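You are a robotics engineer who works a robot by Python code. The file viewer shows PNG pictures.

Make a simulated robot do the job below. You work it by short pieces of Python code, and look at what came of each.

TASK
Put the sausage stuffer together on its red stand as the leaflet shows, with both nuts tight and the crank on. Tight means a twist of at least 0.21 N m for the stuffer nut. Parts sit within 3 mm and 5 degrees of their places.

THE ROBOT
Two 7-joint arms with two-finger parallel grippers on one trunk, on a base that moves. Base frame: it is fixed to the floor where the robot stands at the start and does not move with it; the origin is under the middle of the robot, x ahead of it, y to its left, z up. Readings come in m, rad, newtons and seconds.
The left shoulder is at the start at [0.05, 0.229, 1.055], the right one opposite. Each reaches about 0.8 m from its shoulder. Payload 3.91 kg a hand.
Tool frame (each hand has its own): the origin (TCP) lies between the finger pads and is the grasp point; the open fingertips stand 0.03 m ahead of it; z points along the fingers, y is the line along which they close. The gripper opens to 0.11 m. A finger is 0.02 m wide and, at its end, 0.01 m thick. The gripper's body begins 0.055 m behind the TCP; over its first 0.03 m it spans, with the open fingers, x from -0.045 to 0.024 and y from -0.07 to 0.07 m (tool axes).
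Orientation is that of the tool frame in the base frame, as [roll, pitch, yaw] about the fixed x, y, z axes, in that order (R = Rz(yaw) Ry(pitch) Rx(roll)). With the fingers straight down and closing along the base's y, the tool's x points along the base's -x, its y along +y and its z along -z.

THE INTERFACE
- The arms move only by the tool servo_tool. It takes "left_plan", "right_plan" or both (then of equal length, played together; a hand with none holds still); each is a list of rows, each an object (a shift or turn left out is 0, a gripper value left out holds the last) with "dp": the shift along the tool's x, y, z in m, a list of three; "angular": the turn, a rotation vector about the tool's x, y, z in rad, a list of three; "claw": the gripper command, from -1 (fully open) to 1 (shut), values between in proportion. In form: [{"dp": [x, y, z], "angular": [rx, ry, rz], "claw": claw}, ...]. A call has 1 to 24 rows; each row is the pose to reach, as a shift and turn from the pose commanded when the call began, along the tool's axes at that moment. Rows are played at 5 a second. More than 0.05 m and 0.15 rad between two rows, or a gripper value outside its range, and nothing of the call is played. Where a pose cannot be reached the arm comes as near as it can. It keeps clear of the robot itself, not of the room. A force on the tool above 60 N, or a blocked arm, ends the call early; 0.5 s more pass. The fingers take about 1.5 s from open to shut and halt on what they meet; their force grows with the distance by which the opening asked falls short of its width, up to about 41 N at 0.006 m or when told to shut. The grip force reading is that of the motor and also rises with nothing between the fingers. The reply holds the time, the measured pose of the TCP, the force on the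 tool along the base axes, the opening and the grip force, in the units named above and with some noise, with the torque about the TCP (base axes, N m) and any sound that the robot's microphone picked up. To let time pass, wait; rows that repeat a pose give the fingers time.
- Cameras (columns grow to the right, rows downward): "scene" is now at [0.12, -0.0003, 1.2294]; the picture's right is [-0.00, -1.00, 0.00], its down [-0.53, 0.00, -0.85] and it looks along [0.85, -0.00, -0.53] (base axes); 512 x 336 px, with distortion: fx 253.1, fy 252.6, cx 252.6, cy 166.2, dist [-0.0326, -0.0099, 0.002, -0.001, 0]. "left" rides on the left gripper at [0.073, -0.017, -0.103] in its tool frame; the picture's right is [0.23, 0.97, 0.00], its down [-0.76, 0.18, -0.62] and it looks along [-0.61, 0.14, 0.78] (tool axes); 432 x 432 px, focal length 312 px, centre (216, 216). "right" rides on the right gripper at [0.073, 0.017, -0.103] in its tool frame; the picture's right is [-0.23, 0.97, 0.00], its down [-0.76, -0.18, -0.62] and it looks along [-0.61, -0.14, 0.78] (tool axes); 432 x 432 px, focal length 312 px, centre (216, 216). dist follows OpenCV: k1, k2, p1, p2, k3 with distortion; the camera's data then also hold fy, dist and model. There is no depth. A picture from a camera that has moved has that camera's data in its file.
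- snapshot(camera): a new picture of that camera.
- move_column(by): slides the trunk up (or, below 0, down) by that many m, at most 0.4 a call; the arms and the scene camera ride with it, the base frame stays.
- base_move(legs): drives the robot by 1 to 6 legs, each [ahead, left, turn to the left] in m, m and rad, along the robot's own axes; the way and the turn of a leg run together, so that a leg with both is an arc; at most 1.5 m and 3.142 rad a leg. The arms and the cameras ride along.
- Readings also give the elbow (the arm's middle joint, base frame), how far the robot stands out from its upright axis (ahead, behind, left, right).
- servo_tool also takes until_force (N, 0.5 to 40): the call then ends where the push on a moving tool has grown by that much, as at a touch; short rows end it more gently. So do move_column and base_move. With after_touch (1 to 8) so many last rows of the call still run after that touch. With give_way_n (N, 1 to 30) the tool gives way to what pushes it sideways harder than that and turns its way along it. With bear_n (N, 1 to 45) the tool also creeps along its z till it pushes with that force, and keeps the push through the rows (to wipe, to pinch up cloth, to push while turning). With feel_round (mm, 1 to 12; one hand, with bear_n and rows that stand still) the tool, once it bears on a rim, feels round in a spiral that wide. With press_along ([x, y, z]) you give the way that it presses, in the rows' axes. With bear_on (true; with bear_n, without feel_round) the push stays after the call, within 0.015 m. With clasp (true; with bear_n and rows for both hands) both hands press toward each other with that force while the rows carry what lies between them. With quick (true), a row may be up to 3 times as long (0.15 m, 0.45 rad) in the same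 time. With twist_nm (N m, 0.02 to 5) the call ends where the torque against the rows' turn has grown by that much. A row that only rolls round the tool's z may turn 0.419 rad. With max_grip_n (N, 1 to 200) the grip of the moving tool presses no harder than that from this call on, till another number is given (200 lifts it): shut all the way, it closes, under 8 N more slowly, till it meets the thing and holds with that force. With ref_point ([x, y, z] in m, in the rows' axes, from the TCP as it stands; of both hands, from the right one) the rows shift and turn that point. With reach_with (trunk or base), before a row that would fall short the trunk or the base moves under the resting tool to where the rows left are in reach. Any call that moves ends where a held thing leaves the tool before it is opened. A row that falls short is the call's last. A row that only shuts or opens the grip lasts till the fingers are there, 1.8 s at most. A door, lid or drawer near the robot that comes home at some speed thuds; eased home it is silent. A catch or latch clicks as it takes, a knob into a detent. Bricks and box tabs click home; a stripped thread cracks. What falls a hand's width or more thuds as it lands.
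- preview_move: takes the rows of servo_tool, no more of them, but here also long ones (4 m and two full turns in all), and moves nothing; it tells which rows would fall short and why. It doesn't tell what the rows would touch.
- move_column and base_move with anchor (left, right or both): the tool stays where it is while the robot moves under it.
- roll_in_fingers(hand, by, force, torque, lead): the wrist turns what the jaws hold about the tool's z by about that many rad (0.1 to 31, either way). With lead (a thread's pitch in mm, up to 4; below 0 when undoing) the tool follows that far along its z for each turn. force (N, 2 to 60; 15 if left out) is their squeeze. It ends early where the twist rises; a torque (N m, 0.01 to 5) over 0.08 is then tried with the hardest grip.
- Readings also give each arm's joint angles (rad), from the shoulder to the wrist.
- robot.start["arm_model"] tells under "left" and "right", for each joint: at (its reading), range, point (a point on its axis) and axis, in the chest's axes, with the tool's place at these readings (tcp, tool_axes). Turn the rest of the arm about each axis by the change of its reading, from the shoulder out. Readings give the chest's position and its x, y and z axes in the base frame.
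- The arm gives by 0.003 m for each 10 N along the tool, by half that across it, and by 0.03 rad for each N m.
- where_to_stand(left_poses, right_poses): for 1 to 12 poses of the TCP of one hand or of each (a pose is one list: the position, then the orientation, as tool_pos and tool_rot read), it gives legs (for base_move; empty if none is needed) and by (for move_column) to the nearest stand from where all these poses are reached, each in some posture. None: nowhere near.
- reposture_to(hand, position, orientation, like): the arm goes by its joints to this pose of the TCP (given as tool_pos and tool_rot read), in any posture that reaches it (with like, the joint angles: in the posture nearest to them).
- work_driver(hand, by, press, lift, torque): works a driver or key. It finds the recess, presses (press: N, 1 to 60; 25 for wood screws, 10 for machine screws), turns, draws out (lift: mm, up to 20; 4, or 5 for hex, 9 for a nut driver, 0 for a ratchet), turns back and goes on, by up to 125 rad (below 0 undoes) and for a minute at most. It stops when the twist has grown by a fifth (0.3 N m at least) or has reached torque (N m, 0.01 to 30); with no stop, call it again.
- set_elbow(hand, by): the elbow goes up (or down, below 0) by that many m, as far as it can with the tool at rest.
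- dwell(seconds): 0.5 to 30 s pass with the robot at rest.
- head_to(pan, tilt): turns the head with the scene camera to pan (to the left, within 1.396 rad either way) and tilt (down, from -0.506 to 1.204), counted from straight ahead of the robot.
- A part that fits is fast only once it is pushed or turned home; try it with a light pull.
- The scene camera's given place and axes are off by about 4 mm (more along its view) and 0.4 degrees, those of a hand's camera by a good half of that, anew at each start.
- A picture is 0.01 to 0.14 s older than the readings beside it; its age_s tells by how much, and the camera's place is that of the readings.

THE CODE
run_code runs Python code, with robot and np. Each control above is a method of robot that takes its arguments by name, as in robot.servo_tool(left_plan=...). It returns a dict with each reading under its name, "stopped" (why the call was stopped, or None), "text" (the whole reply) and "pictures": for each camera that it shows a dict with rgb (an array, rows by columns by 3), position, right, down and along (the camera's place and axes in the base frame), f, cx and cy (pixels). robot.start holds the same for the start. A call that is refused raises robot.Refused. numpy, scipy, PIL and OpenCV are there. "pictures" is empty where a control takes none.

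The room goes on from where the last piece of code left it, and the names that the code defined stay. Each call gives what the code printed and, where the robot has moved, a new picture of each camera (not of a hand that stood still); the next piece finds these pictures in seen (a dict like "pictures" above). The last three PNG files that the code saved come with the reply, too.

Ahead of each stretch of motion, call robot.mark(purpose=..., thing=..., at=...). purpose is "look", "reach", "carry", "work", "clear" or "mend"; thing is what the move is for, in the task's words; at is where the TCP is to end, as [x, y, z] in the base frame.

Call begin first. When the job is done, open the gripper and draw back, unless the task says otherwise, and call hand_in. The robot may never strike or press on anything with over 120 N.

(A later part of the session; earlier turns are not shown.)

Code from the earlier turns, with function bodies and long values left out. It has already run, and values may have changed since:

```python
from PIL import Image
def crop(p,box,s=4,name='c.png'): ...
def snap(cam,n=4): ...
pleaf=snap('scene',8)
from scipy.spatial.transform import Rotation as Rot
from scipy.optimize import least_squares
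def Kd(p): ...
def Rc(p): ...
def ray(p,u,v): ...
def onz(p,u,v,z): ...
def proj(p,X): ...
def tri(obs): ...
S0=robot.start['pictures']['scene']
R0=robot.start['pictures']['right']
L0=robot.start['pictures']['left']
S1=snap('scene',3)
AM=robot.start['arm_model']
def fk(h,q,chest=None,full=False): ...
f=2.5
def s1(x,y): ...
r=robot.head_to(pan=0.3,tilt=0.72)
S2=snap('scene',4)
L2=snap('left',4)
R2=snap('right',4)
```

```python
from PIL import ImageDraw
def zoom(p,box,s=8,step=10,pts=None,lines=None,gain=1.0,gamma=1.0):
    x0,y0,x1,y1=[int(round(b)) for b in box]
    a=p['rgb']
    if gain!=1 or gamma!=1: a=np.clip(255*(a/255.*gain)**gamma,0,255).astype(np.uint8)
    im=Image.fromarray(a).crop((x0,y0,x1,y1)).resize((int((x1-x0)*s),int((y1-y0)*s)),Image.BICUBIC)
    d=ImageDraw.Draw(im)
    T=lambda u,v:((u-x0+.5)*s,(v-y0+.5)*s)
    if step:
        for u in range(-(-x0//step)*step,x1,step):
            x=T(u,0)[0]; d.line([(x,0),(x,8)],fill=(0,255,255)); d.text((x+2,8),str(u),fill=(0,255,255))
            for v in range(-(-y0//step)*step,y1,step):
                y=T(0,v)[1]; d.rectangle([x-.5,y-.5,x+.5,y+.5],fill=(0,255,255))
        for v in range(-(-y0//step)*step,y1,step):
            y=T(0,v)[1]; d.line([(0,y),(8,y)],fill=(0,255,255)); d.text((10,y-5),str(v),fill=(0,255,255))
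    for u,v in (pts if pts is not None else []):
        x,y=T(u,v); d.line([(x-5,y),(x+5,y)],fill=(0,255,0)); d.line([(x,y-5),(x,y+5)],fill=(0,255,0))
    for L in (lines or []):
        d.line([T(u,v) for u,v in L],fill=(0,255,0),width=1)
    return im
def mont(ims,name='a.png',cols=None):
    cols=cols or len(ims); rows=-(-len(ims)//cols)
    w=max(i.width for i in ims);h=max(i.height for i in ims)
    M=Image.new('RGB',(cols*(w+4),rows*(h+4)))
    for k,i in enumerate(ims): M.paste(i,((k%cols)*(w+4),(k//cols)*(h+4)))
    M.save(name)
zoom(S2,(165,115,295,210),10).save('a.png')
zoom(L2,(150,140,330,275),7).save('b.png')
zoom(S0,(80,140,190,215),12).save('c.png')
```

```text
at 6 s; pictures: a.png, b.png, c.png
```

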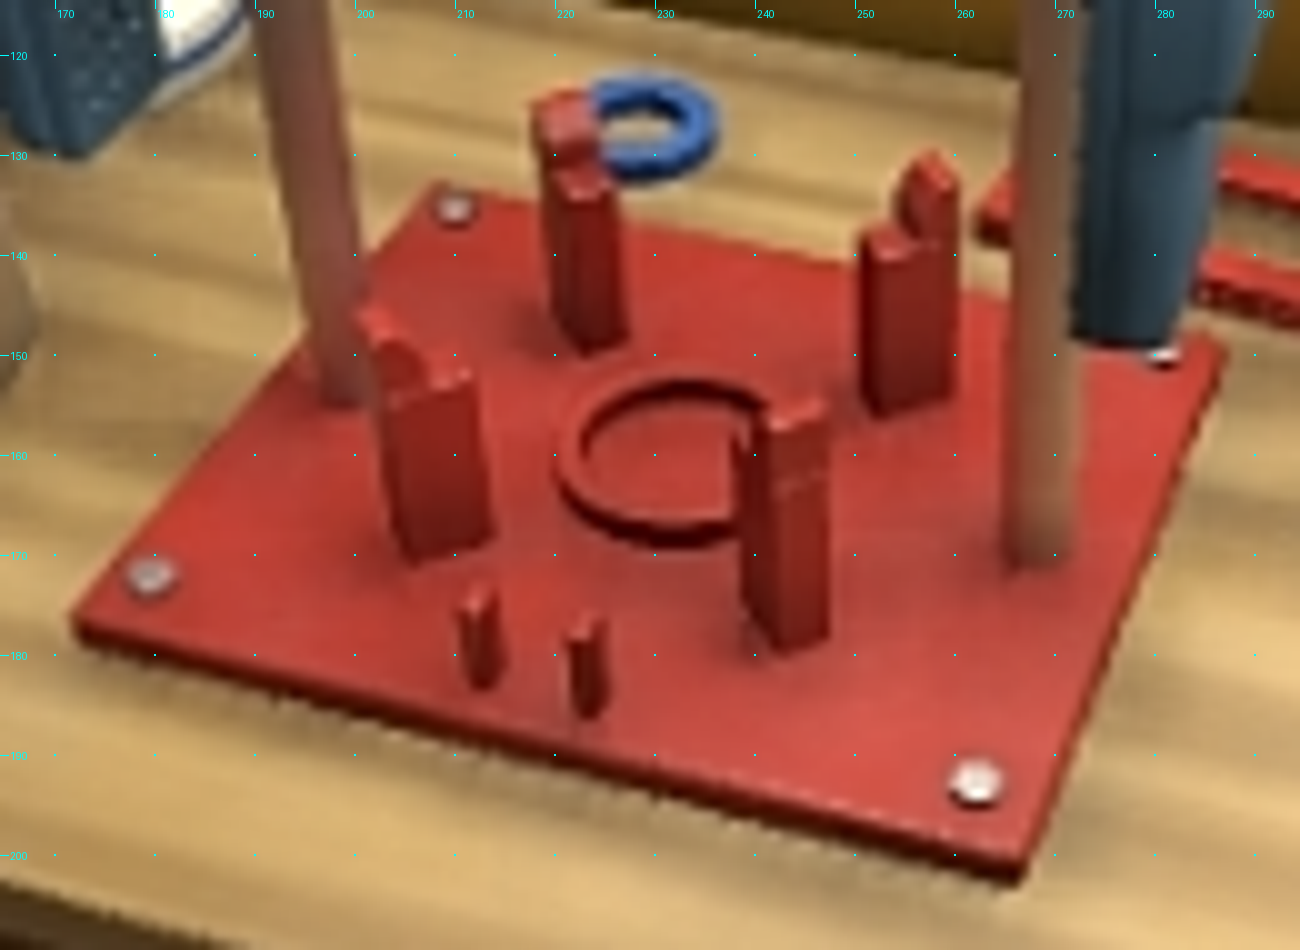

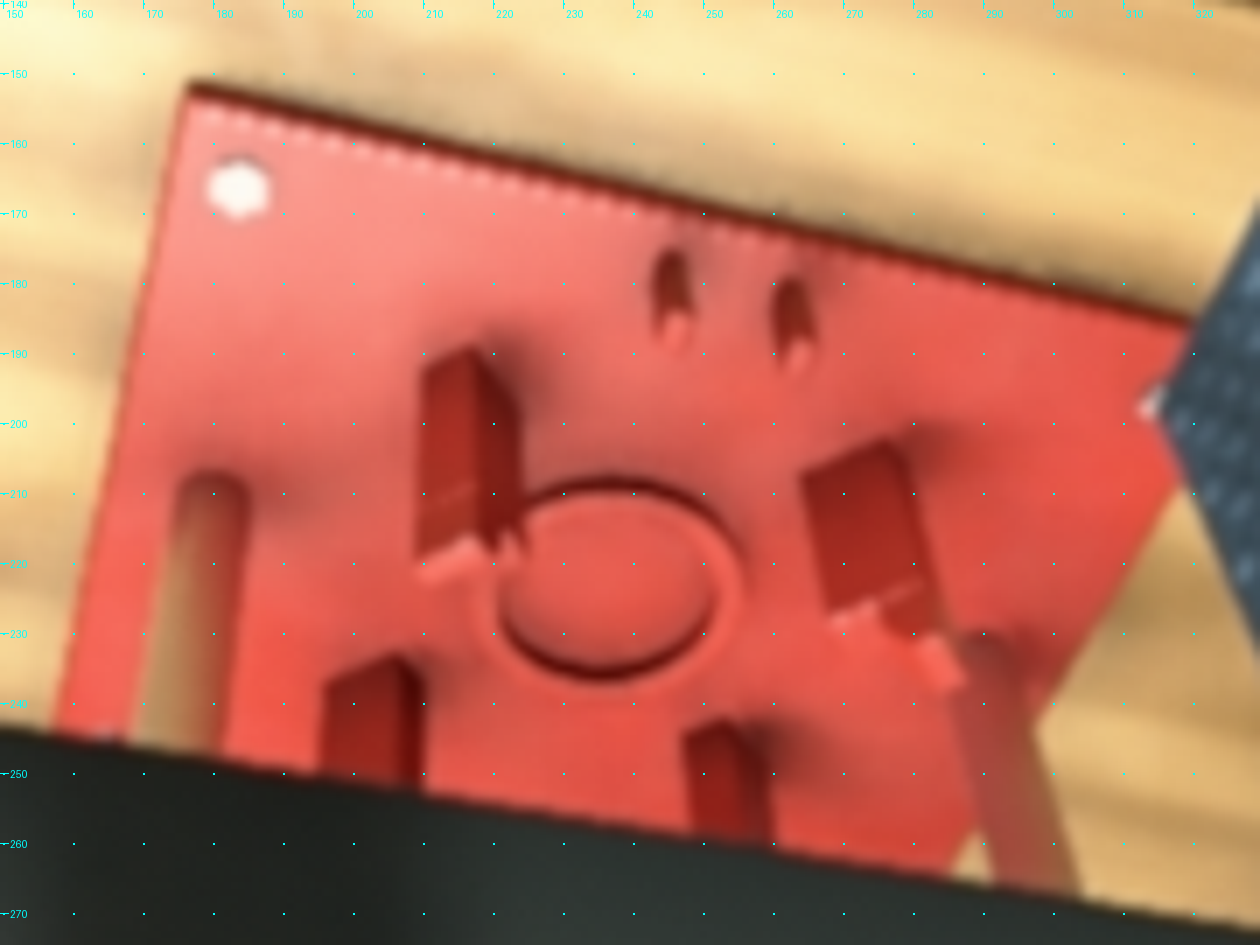

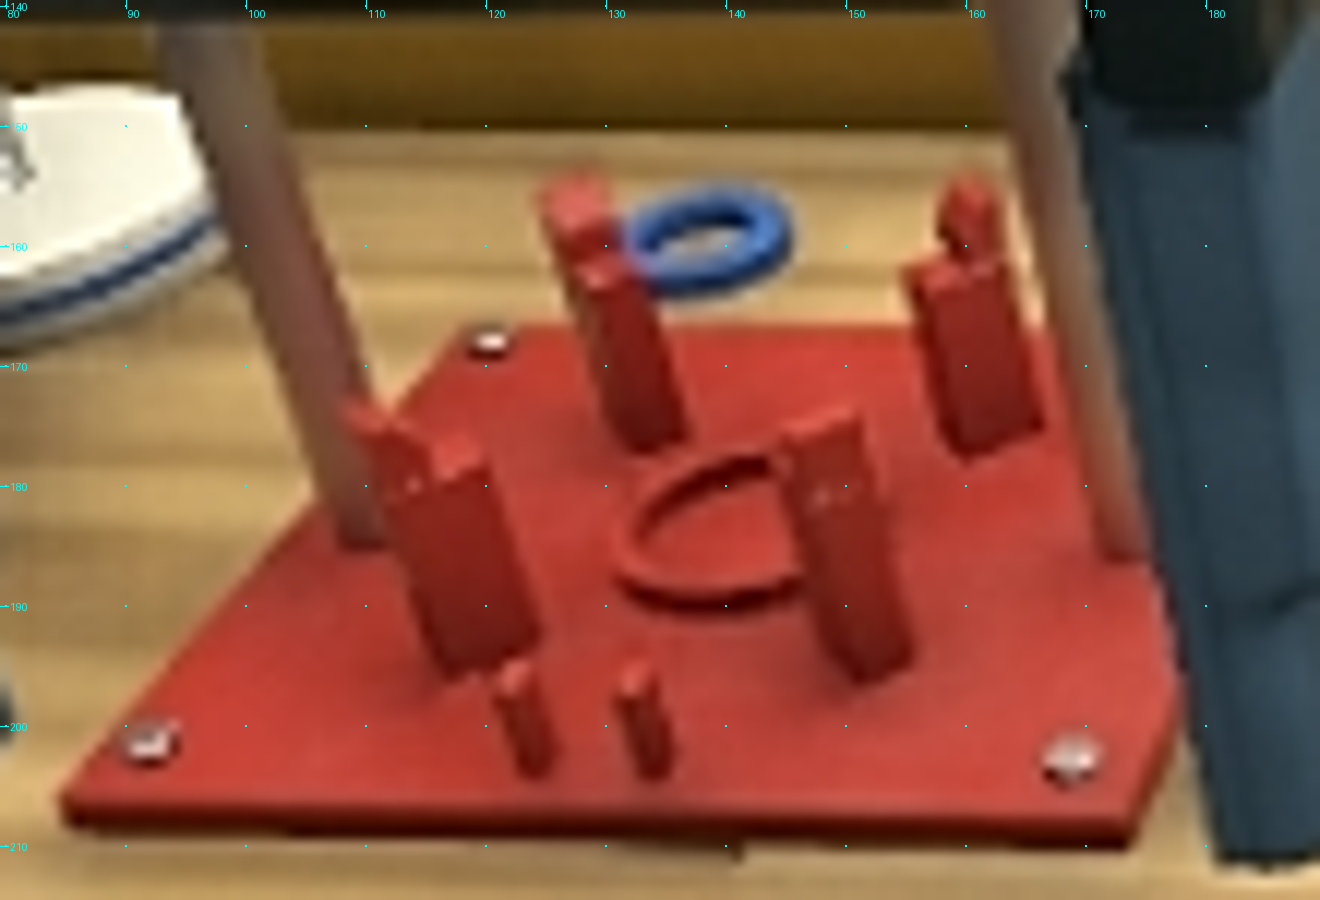

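```python
zoom(S2,(285,130,445,245),8).save('a.png')
zoom(R2,(225,95,365,245),7).save('b.png')
mont([zoom(S0,(190,145,315,215),8),zoom(S1,(185,25,320,100),8)],'c.png',cols=1)
```

```text
at 6 s; pictures: a.png, b.png, c.png
```

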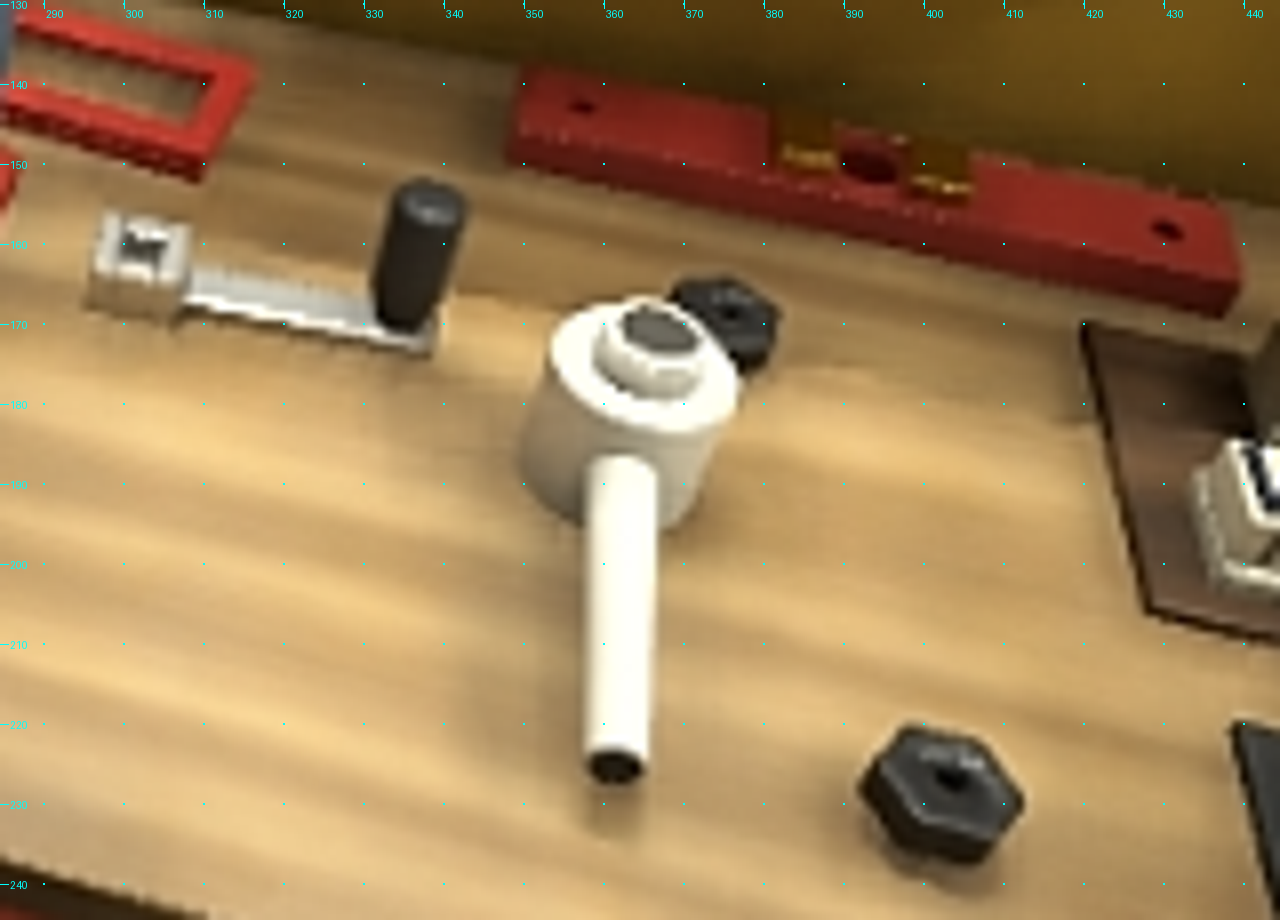

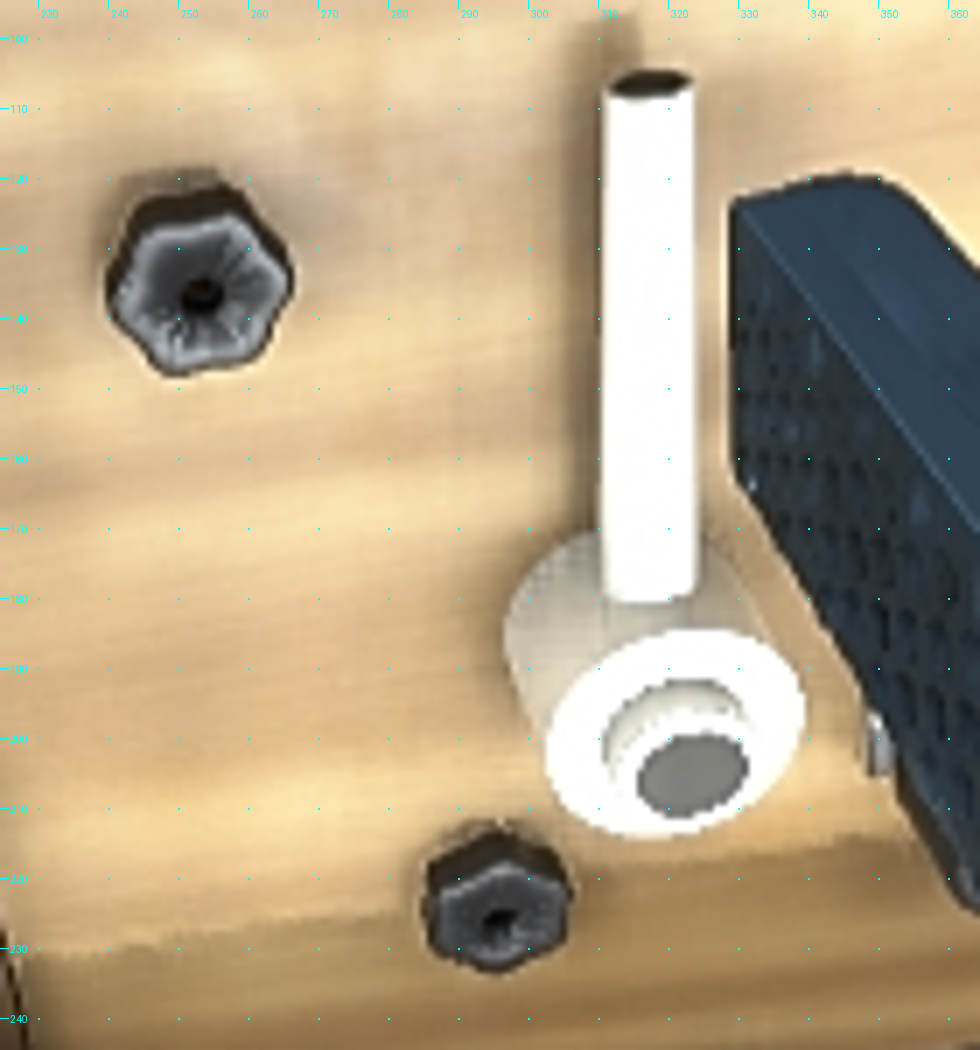

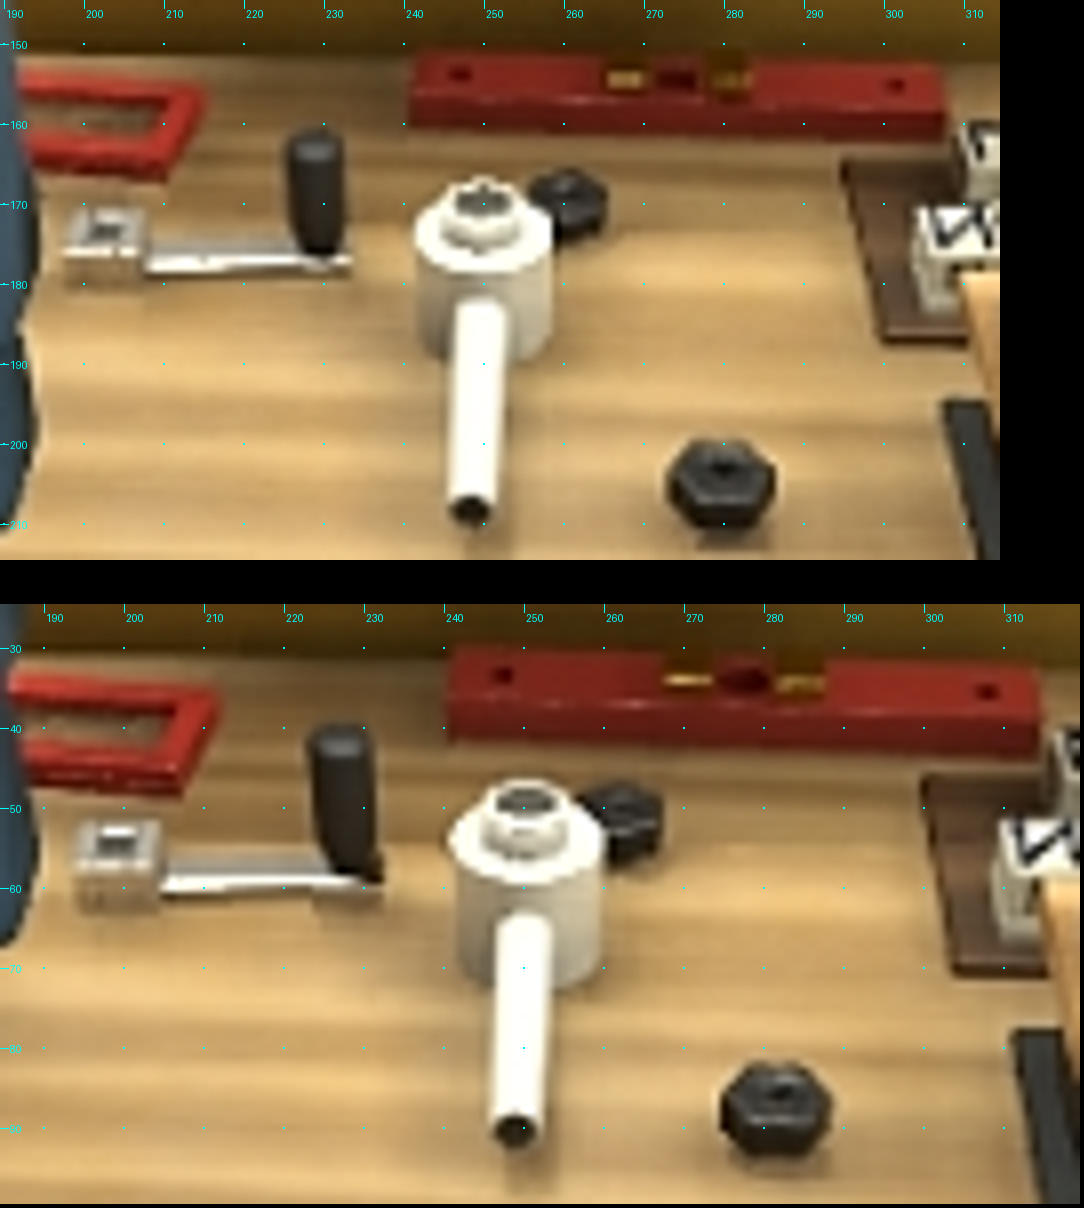

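```python
zoom(S1,(0,0,190,100),7).save('a.png')
mont([zoom(L2,(0,100,60,160),8),zoom(L2,(65,195,150,250),8),zoom(L0,(85,205,115,240),12),zoom(L0,(205,232,345,280),5)],'b.png',cols=2)
mont([zoom(R0,(308,192,348,230),12),zoom(S2,(90,70,200,175),8)],'c.png')
```

```text
at 6 s; pictures: a.png, b.png, c.png
```

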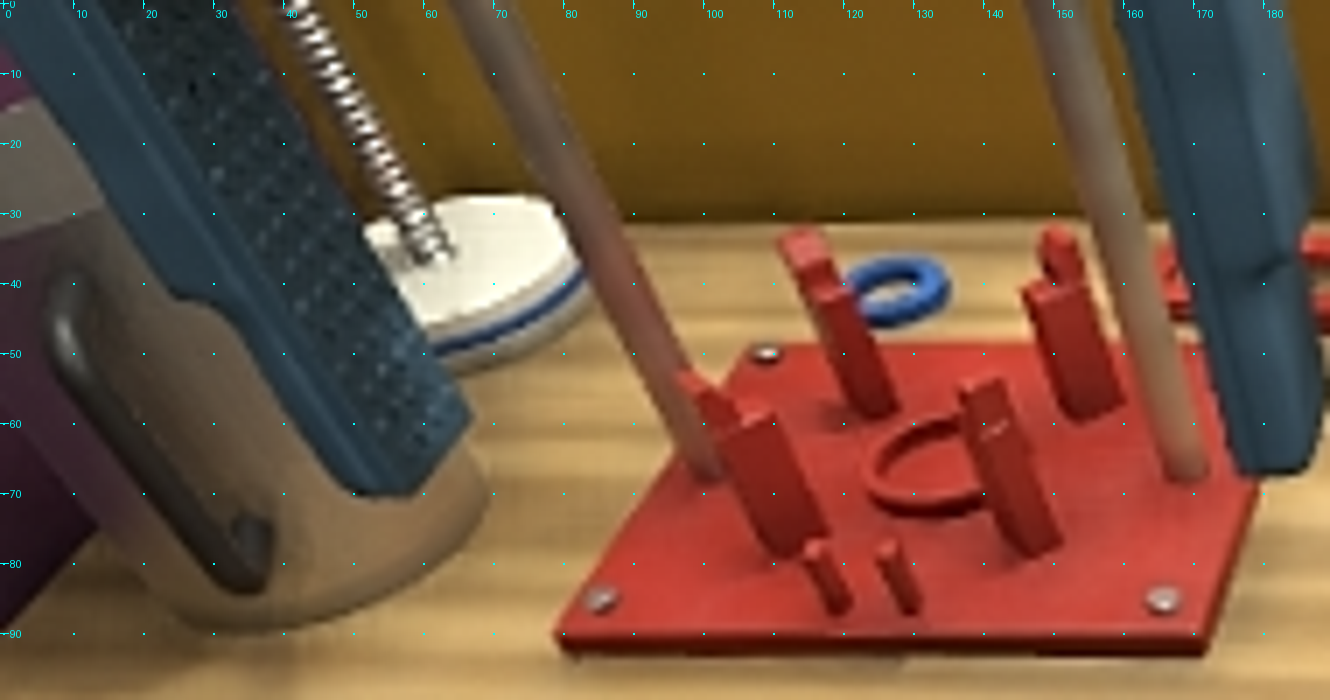

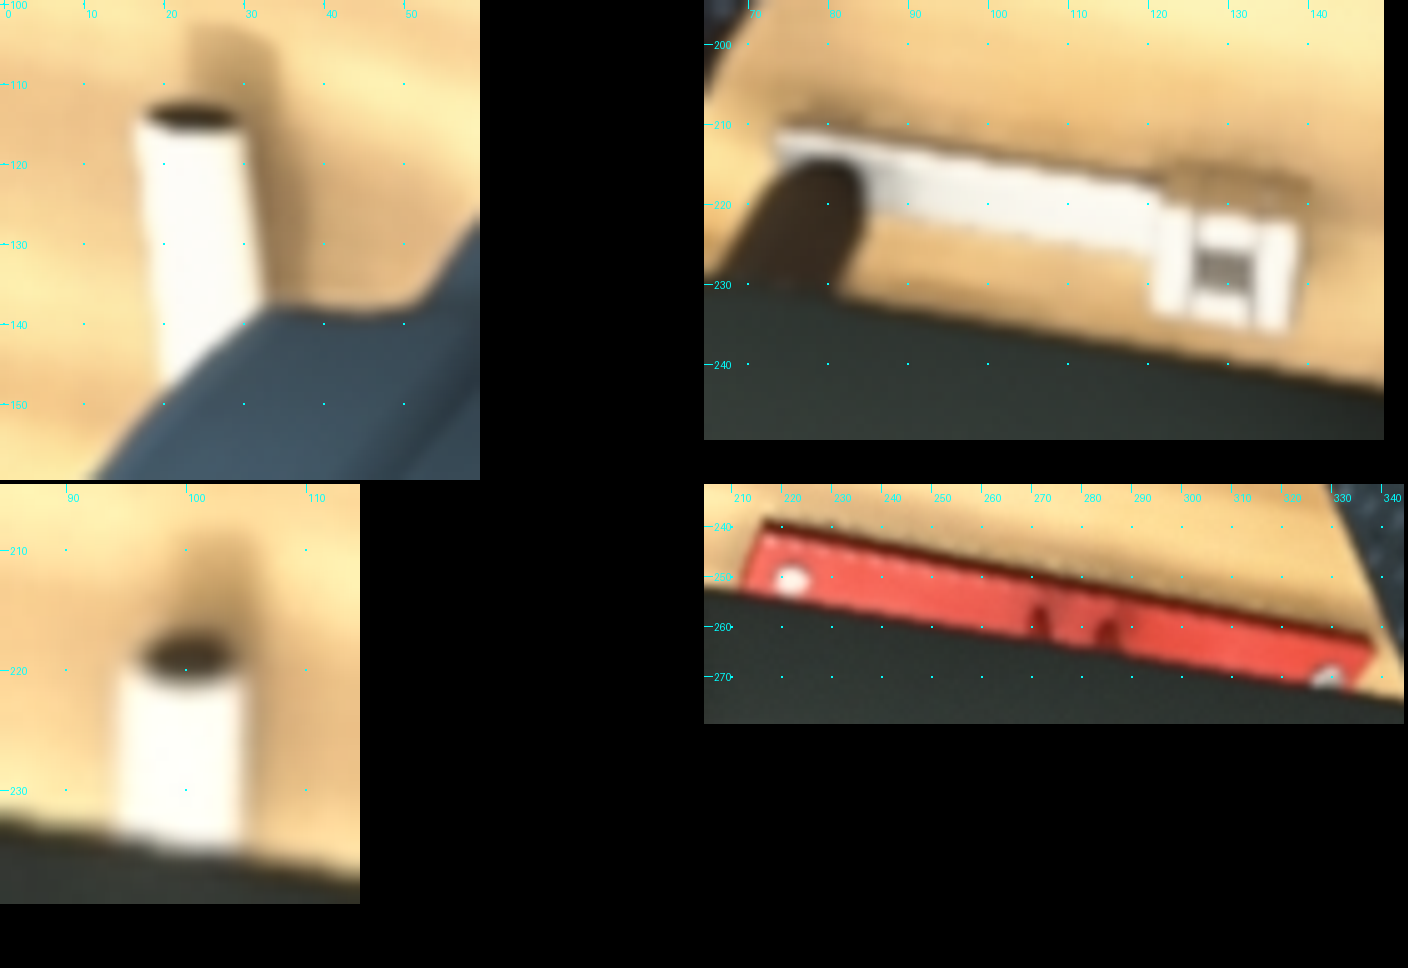

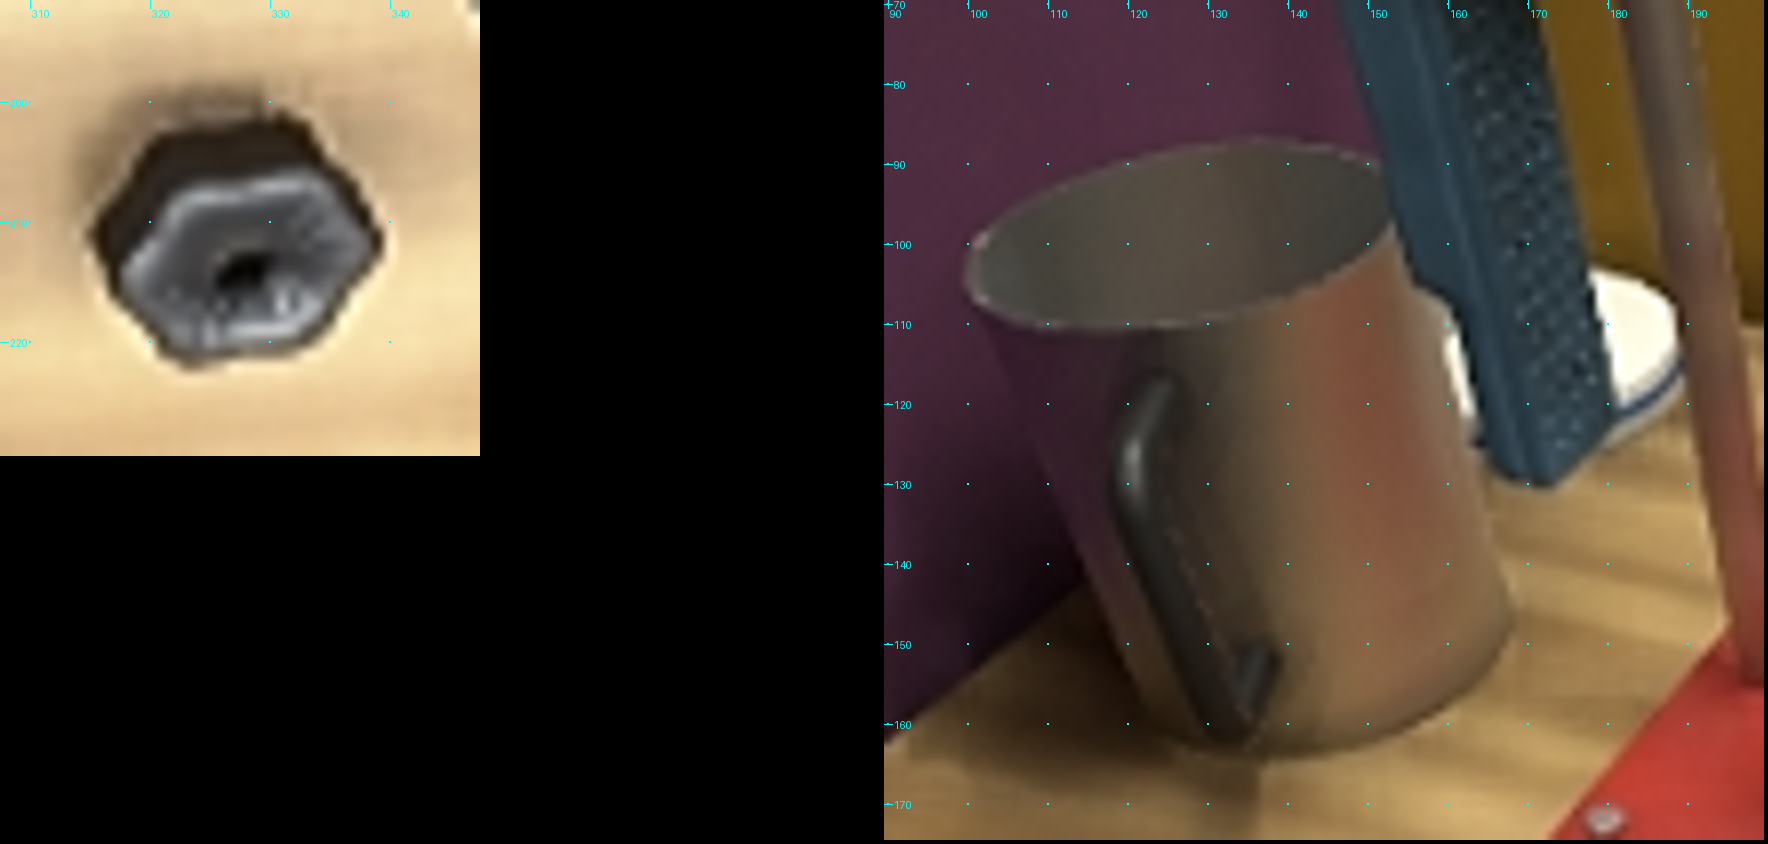

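```python
V={}  # name -> (pic, cam, stand)
def addv(n,p,cam,st): V[n]=(p,cam,st)
for n,p,c,s in [('S0',S0,'scene',0),('S1',S1,'scene',0),('L0',L0,'left',0),('R0',R0,'right',0),('S2',S2,'scene',1),('L2',L2,'left',1),('R2',R2,'right',1)]: addv(n,p,c,s)
O={
'sFR':{'S0':(168.8,202.5),'S1':(165.7,85.2),'L0':(222,251),'S2':(262.2,192.5),'L2':(183.5,166.5)},
'sFL':{'S0':(91.8,201.2),'S1':(85.3,85),'S2':(179.5,172)},
'sBL':{'S0':(120.3,167.9),'S1':(108.9,49.9),'S2':(210,135.3)},
'pegR':{'S0':(132.4,195.8),'S1':(126.5,77.6),'S2':(222.9,177),'L2':(246,186.7)},
'pegL':{'S0':(122.3,195.8),'S1':(116.1,77.6),'S2':(212.3,174.3),'L2':(263.6,190.2)},
'tube':{'S0':(248.4,208.1),'S1':(248.9,90.3),'S2':(361.5,225.2),'R2':(317.4,106.5),'L2':(23.4,114.1),'L0':(100.2,219)},
'spig':{'S0':(249.9,169.7),'S1':(250.1,49.4),'S2':(367.2,170.7),'R2':(323.4,205.2)},
'nut1':{'S0':(279.9,203),'S1':(282,85.7),'S2':(403.4,226.7),'R2':(253.2,136.6),'R0':(327.7,214.1)},
'nut2':{'S2':(375.9,168.6),'R2':(296,226),'S0':(260.6,168.4)},
'crank':{'S0':(202.7,173.2),'S1':(199,54.4),'S2':(302.4,160.1),'L2':(129.4,228.5)},
'knob':{'S0':(228.9,163),'S1':(227,42.2),'S2':(338.2,155.3)},
'barL':{'S0':(247,153.7),'S1':(247.3,33.4),'S2':(357.3,142.7)},
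'barR':{'S0':(301.5,155.1),'S1':(307.9,35.4),'S2':(430.5,158.2)},
'barC':{'S0':(274,154.2),'S1':(277.3,34),'S2':(393,149.7)},
'seal':{'S0':(138.2,159),'S1':(127.3,40.7),'S2':(228.8,126.6)},
}
CAMS=['scene','left','right']
CAL={c:np.zeros(6) for c in CAMS}; STO={}
def corr(p,cam,cal=None,sto=None):
    c=(cal or CAL)[cam]; R=Rc(p); q=dict(p)
    pos=np.array(p['position'])+R@c[:3]; R=R@Rot.from_rotvec(c[3:]).as_matrix()
    if sto is not None:
        Z=Rot.from_rotvec([0,0,sto[2]]).as_matrix(); pos=Z@pos+[sto[0],sto[1],0]; R=Z@R
    q['position']=pos;q['right'],q['down'],q['along']=R.T; return q
LM={}
def BA(ref=1,sig_st=0.001,extra=None,verbose=True):
    global CAL,STO,LM
    names=[n for n in O if len(O[n])>=2]; sts=sorted({v[2] for v in V.values()}-{ref})
    x0=np.concatenate([np.concatenate([CAL[c] for c in CAMS]),np.zeros(3*len(sts))]+[LM[n] if n in LM else tri([(V[v][0],*uv) for v,uv in O[n].items()])[0] for n in names])
    def unp(x):
        cal={c:x[6*i:6*i+6] for i,c in enumerate(CAMS)}; sto={s:x[18+3*i:21+3*i] for i,s in enumerate(sts)}
        k=18+3*len(sts); lm={n:x[k+3*i:k+3*i+3] for i,n in enumerate(names)}; return cal,sto,lm
    def res(x,rep=False):
        cal,sto,lm=unp(x); out=[]; rp={}
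        for v,(p,cam,st) in V.items():
            ns=[n for n in names if v in O[n]]
            if not ns: continue
            e=proj(corr(p,cam,cal,sto.get(st)),[lm[n] for n in ns])-np.array([O[n][v] for n in ns])
            out.append(e.ravel()/0.35); rp[v]={n:tuple(np.round(k,1)) for n,k in zip(ns,e) if np.abs(k).max()>0.6}
        for c in CAMS:
            k=1 if c=='scene' else 0.6
            out.append(cal[c]/(k*np.array([.003,.003,.005,.005,.005,.005])))
        for s in sts: out.append(sto[s]/np.array([sig_st,sig_st,sig_st]))
        if extra: out.append(np.array(extra(lm,cal)))
        return rp if rep else np.concatenate(out)
    s=least_squares(res,x0,x_scale=1e-3,loss='soft_l1',f_scale=2)
    CAL,STO,lm=unp(s.x); LM.update(lm)
    C=np.linalg.inv(s.jac.T@s.jac); _,_,sd=unp(np.sqrt(np.diag(C)))
    if verbose:
        print('cost',s.cost,len(s.fun),len(x0)); print(CAL,STO); print({k:{a:tuple(map(float,b)) for a,b in v.items()} for k,v in res(s.x,True).items() if v})
        for n in names: print(n,lm[n],sd[n]*1000)
BA()
BA(sig_st=0.01)
```

```text
cost 19.392296628520434 133 66
{'scene': array([0.0038, 0.0012, 0.0088, 0.0022, 0.0033, 0.002 ]), 'left': array([ 0.0021,  0.0002,  0.001 ,  0.0001, -0.0009,  0.0022]), 'right': array([ 0.0002, -0.0013, -0.0023,  0.0016,  0.0021, -0.0022])} {0: array([-0.    , -0.0006, -0.0005])}
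{'L0': {'tube': (-1.0, -0.2)}}
sFR [0.6194 0.2009 0.8141] [2.3217 1.6007 2.9368]
sFL [0.6263 0.402  0.8126] [4.644  3.6689 4.3762]
sBL [0.7813 0.3947 0.8158] [7.5256 4.4003 5.2179]
pegR [0.6175 0.2868 0.8369] [2.4429 1.8989 2.9705]
pegL [0.617  0.3113 0.8378] [2.5042 2.0337 3.0248]
tube [0.5904 0.0013 0.8189] [2.0789 1.4763 2.7117]
spig [ 0.7111 -0.0022  0.8521] [2.9091 1.5679 2.912 ]
nut1 [ 0.6138 -0.0774  0.8137] [2.2809 1.631  2.9306]
nut2 [ 0.7717 -0.0346  0.8165] [3.5969 1.6677 3.4028]
crank [0.7457 0.1359 0.8183] [3.2135 1.5832 3.1821]
knob [0.7517 0.0583 0.8486] [4.9725 1.6172 3.74  ]
barL [0.8684 0.007  0.8147] [6.554  1.8634 4.3834]
barR [ 0.8613 -0.1743  0.8123] [5.9546 2.7017 4.1678]
barC [ 0.8648 -0.0828  0.8147] [6.146  2.1988 4.2176]
seal [0.8585 0.371  0.8017] [8.9508 4.3896 5.6897]
cost 18.866958161211265 133 66
{'scene': array([0.0035, 0.0014, 0.0092, 0.0018, 0.003 , 0.0019]), 'left': array([ 0.0025,  0.0003,  0.0017, -0.0001, -0.0003,  0.0021]), 'right': array([-0.0001, -0.0011, -0.0016,  0.0013,  0.0018, -0.0024])} {0: array([-0.0008, -0.001 , -0.0008])}
{'L0': {'tube': (-0.9, -0.2)}}
sFR [0.6209 0.2017 0.8118] [3.273  2.0561 4.3983]
sFL [0.6275 0.4034 0.8106] [5.3282 4.6366 5.594 ]
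sBL [0.7832 0.3962 0.8137] [8.2611 5.0966 6.153 ]
pegR [0.6189 0.288  0.8348] [3.4091 2.7087 4.3533]
pegL [0.6184 0.3126 0.8357] [3.4729 2.9452 4.4092]
tube [0.5917 0.0012 0.8166] [2.8247 1.4909 4.0999]
spig [ 0.7131 -0.0023  0.8498] [4.1192 1.5885 4.1794]
nut1 [ 0.6153 -0.0779  0.8113] [3.1604 1.7514 4.4112]
nut2 [ 0.7742 -0.0349  0.8139] [5.0307 1.7224 4.7964]
crank [0.7479 0.1364 0.8159] [4.5798 1.7969 4.5739]
knob [0.754  0.0585 0.8463] [5.8899 1.6663 4.8086]
barL [0.8713 0.0069 0.8121] [7.7501 1.9084 5.5092]
barR [ 0.8644 -0.1753  0.8096] [7.3659 3.1227 5.4497]
barC [ 0.8678 -0.0833  0.812 ] [7.4554 2.373  5.421 ]
seal [0.8609 0.3725 0.7995] [9.7267 4.9564 6.5611]
at 6 s; pictures: none, as the robot has not moved
```

```python
BA(verbose=False)
def C(n): p,cam,st=V[n]; return corr(p,cam,None,STO.get(st))
def circ(c,r,n=48,R=None):
    a=np.linspace(0,2*np.pi,n+1); P=np.stack([r*np.cos(a),r*np.sin(a),0*a],1)
    if R is not None: P=P@R.T
    return P+np.array(c)
addv('SL',pleaf,'scene',0)
print('ring',tri([(C('S2'),232.5,159.5),(C('L2'),236.3,223.5),(C('S0'),141.5,183.3)]))
print('colR base',onz(C('L2'),179.7,211.5,0.809),onz(C('S2'),268.2,168.7,0.809))
print('colL base',onz(C('L2'),289.6,233.7,0.809),onz(C('S2'),199.2,153.2,0.809))
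def online(p,u,v,xy):
    o,r=ray(p,u,v); t=((np.array(xy)-o[:2])@r[:2])/(r[:2]@r[:2]); return o+t*r
print('stud top',online(C('SL'),133.6,232.5,[0.696,0.207]),'shoulder',online(C('SL'),134.5,247,[0.696,0.207]),online(C('S2'),274.5,69,[0.696,0.207]))
def fitcirc(obs,x0,fixz=None):
    def res(x):
        out=[]
        for p,pts in obs:
            for u,v in pts:
                X=onz(p,u,v,fixz if fixz else x[3]); out.append(np.hypot(X[0]-x[0],X[1]-x[1])-x[2])
        return np.array(out)*1000
    s=least_squares(res,x0[:3] if fixz else x0,x_scale=1e-3); return s.x,np.round(s.fun,1)
print('barrel base',fitcirc([(C('S2'),[(168.3,147),(165,154),(160,158.7),(150,163),(140,164.3),(130,163.2),(124,160)]),(C('S1'),[(69,69),(66,75.5),(60,80.5),(50,86),(40,89),(32,89.7),(25,87.5)])],[.7,.55,.055],0.798))
for z in (0.93,0.94,0.95): print('barrel top',z,fitcirc([(C('S2'),[(99.8,104),(104,96.5),(112,91.8),(125,87.8),(136,86.8),(150,89.3),(152,99.5),(145,105),(130,109.7),(115,110.7),(104,108.7)])],[.7,.55,.055],z))
print('elbow top',fitcirc([(C('R2'),[(302.3,202),(305,194),(312,187),(323,184.2),(334,187),(339.6,196),(336,205),(328,211.5),(317,214),(307,211)]),(C('S2'),[(353.3,173),(357,168.5),(376.6,178),(374,182),(368,183.3),(360,181),(355,177)])],[.71,0,.022,.84]))
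print('spigot base',fitcirc([(C('R2'),[(310.5,201),(313,195),(322,191.3),(329,194.5)]),(C('S2'),[(359,173),(361,177),(367,179),(372,177)])],[.71,0,.012],0.841))
print('shelf',tri([(C('S2'),306,57),(C('S0'),186,90),(C('SL'),165,233.5)]))
print('wall',onz(C('S2'),240,117,0.798),onz(C('S0'),230,151,0.798),onz(C('S2'),440,155,0.798),'left edge',onz(C('S2'),75,175,0.798),onz(C('S2'),114,143,0.798))
print('piston',onz(C('S1'),60.5,35.5,0.822),onz(C('S0'),79.5,154,0.822))
zoom(S2,(120,0,320,135),6).save('a.png')
zoom(pleaf,(120,220,150,260),16).save('b.png')
```

```text
ring (array([0.6969, 0.2969, 0.8187]), [array([0.1, 0.5]), array([0.4, 0.1]), array([ 0.1, -0.4])])
colR base [0.7012 0.2077 0.809 ] [0.7024 0.2094 0.809 ]
colL base [0.7055 0.3891 0.809 ] [0.7079 0.3924 0.809 ]
stud top [0.696  0.207  1.0802] shoulder [0.6961 0.2066 1.0467] [0.6961 0.2063 1.0482]
barrel base (array([0.692 , 0.5459, 0.0596]), array([ 0.7,  2. ,  4.3,  3.9,  1.7,  0.7,  0.6, -0.7, -2.9, -4.6, -3.3, -1.8, -0.5, -0.1]))
barrel top 0.93 (array([0.7217, 0.5757, 0.0653]), array([-1.2, -0.3,  0.8,  1.8,  0.1, -2.2, -1. ,  2.1,  1.3, -0.8, -0.6]))
barrel top 0.94 (array([0.7052, 0.5591, 0.0629]), array([-1.1, -0.3,  0.8,  1.7,  0.1, -2.2, -1. ,  2. ,  1.2, -0.7, -0.6]))
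barrel top 0.95 (array([0.6888, 0.5424, 0.0606]), array([-1.1, -0.3,  0.8,  1.7,  0.1, -2.1, -1. ,  1.9,  1.2, -0.7, -0.5]))
elbow top (array([ 0.7118, -0.0021,  0.0246,  0.8387]), array([-0.1,  0. ,  1. ,  0.1, -0.3,  0.3,  0.2,  0.5,  0.3,  0. , -0.2, -0.5, -0.7, -0.4,  0.2, -0.1, -0.3]))
spigot base (array([ 0.7104, -0.0027,  0.0135]), array([-0.1,  0.7,  0.3, -0.7,  0.3,  0.4, -0.7, -0.2]))
shelf (array([0.7865, 0.1627, 1.0468]), [array([ 0.6, -0.5]), array([-0.2,  1.1]), array([-0.2, -0.7])])
wall [0.9276 0.3599 0.798 ] [0.9188 0.0684 0.798 ] [ 0.9054 -0.2128  0.798 ] left edge [0.5549 0.6502 0.798 ] [0.692  0.6489 0.798 ]
piston [0.865  0.5734 0.822 ] [0.8607 0.5668 0.822 ]
at 6 s; pictures: a.png, b.png
```

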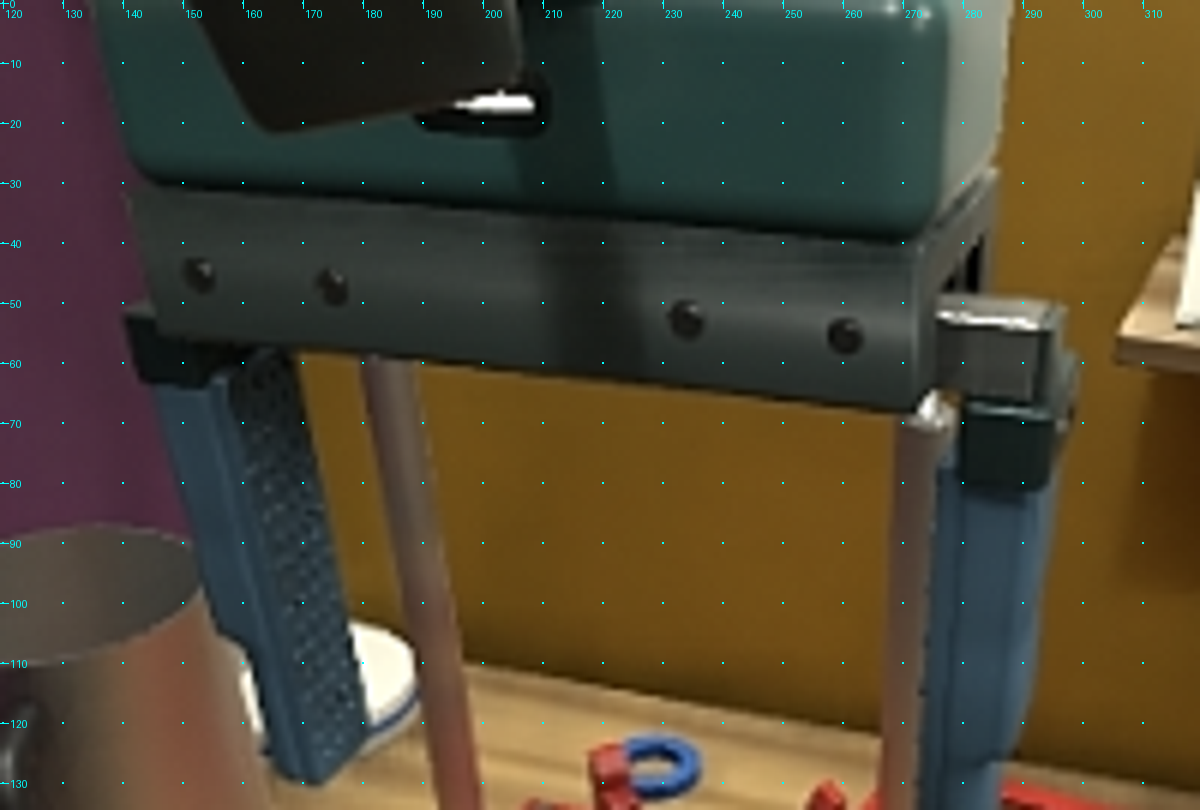

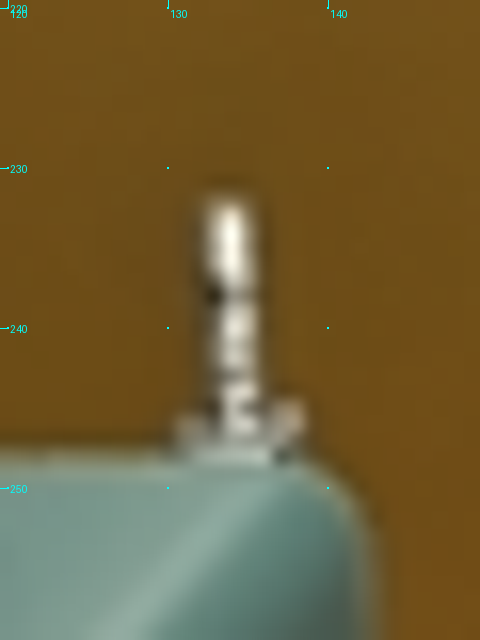

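```python
from scipy.spatial.transform import Slerp
ST={'r':r}
def upd(r):
    if 'left_tool_pos' in r: ST['r']=r
    return r
def pose(h,r=None):
    r=r or ST['r']; return np.array(r[h+'_tool_pos'],float),Rot.from_euler('xyz',r[h+'_tool_rot']).as_matrix()
def chest(r=None):
    r=r or ST['r']; return np.array(r['chest position']),np.array(r['chest axes']).T
RD=np.diag([-1.,1,-1])
def Rz(a): return Rot.from_rotvec([0,0,a]).as_matrix()
def Ry(a): return Rot.from_rotvec([0,a,0]).as_matrix()
def Rx(a): return Rot.from_rotvec([a,0,0]).as_matrix()
def ori(az=0,tilt=0,roll=0):
    # fingers down, tipped forward by tilt toward azimuth az; roll about the tool's z (degrees)
    return Rz(np.radians(az))@Ry(-np.radians(tilt))@RD@Rz(np.radians(roll))
def claw(w): return float(np.clip(1-2*w/0.11,-1,1))
def path(P0,R0_,wps,v=0.03,w=0.11,n=None,blend=0.03,ease=True,wroll=0.3):
    # wps: list of (P,R); returns poses along a corner-rounded path with eased timing
    Ps=[np.array(P0)]+[np.array(p,float) for p,_ in wps]; Rs=[R0_]+[R for _,R in wps]
    L=[max(np.linalg.norm(Ps[i+1]-Ps[i])/v,Rot.from_matrix(Rs[i].T@Rs[i+1]).magnitude()/w,1e-3) for i in range(len(wps))]
    s=np.concatenate([[0],np.cumsum(L)]); sl=Slerp(s,Rot.from_matrix(np.array(Rs))); Ps=np.array(Ps)
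    N=n or max(2,int(np.ceil(s[-1]*1.15+1)) if ease else int(np.ceil(s[-1])))
    t=np.arange(1,N+1)/N
    if ease:
        a=min(0.4,2.0/N); f=lambda t:np.where(t<a,t*t/(2*a),np.where(t>1-a,1-a-(1-t)**2/(2*a),t-a/2))/(1-a); t=f(t)
    out=[]
    for k in np.clip(t*s[-1],0,s[-1]):
        b=min(blend/v,k,s[-1]-k); ks=np.linspace(k-b,k+b,9)
        P=np.mean([[np.interp(x,s,Ps[:,j]) for j in range(3)] for x in ks],0)
        out.append((P,sl(np.clip(ks,0,s[-1])).mean().as_matrix()))
    return out
def rows(h,poses,cl=None,base=None):
    P0,R0_=base or pose(h); out=[]
    for i,(P,R) in enumerate(poses):
        d={'dp':(R0_.T@(P-P0)).tolist(),'angular':Rot.from_matrix(R0_.T@R).as_rotvec().tolist()}
        if cl is not None:
            c=cl[i] if hasattr(cl,'__len__') else cl
            if c is not None: d['claw']=float(c)
        out.append(d)
    return out
def show(h,r=None):
    r=r or ST['r']
    print(h,'t',r['time'],'pos',r[h+'_tool_pos'],'rot',r[h+'_tool_rot'],'F',r[h+'_wrist_force'],'T',r[h+'_ft_torque'],'w',r[h+'_width'],'gf',r[h+'_finger_force'],'\n   q',r[h+'_joint angles'],'elbow',r[h+'_elbow'],'chest',r['chest position'],'stopped',r['stopped'])
    known=('time','left_','right_','trunk travel','robot x','stands out','chest','head pan')
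    ex=[l for l in r['text'].split('\n') if not l.startswith(known)]
    if ex: print('   ',ex)
def go(h,wps,cl=None,kw={},hold=0,quiet=False,**pk):
    ps=path(*pose(h),wps,**pk); ps+=ps[-1:]*hold
    assert len(ps)<=24,len(ps)
    r=upd(robot.servo_tool(**{h+'_plan':rows(h,ps,cl)},**kw))
    if not quiet: show(h)
    return r
def prev(h,wps):
    print(robot.preview_move(**{h+'_plan':rows(h,[(np.array(p,float),R) for p,R in wps])})['text'])
Rg=ori(-1.7,12)
prev('left',[([0.62,0.06,1.0],Rg),([0.69,-0.002,0.94],Rg),([0.7115,-0.002,0.842],Rg),([0.69,0,0.94],Rg),([0.56,0.15,0.96],Rg),([0.62,0.3,0.95],Rg),([0.70,0.298,0.94],Rg),([0.70,0.298,0.85],Rg)])
print(robot.preview_move(left_plan=rows('left',[(np.array([0.69,-0.002,0.94]),Rg)])).keys())
```

```text
every row is in reach
dict_keys(['stopped', 'text', 'every row is in reach', 'pictures'])
at 6 s; pictures: scene
```

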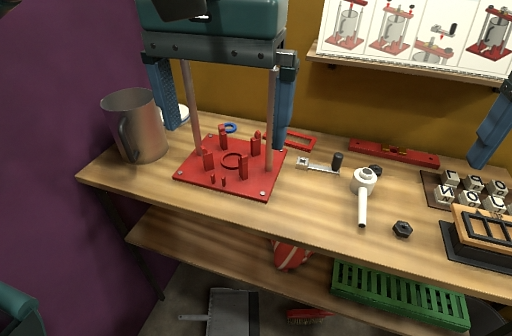

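```python
robot.mark(purpose="reach", thing="white elbow with the filling tube", at=[0.7115,-0.002,0.842])
r=go('left',[([0.63,0.055,1.0],Rg),([0.695,-0.002,0.925],Rg)],cl=claw(0.072))
L3=snap('left',4); S3=snap('scene',4); R3=snap('right',3)
addv('L3',L3,'left',1); addv('S3',S3,'scene',1)
zoom(L3,(0,0,432,280),3,20,pts=proj(C('L3'),[LM[k] for k in ('tube','spig','nut1','nut2','crank')])).save('a.png')
crop(S3,(0,0,512,336),2.5,'b.png')
```

```text
left t 9.3 pos [0.6941, -0.0026, 0.9253] rot [-3.14, 0.206, 3.116] F [1.2, 0.3, -0.2] T [0.01, -0.03, 0.02] w 0.0721 gf 0.0 
   q [1.733, -0.145, -1.651, 0.939, 1.583, -1.48, 1.056] elbow [0.4967, 0.2523, 1.1037] chest [0.1478, 0.0876, 1.0553] stopped None
    ["left joints allow a turn about the tool's z of: [4.014, -1.92]"]
at 9 s; pictures: scene, left, a.png, b.png
```

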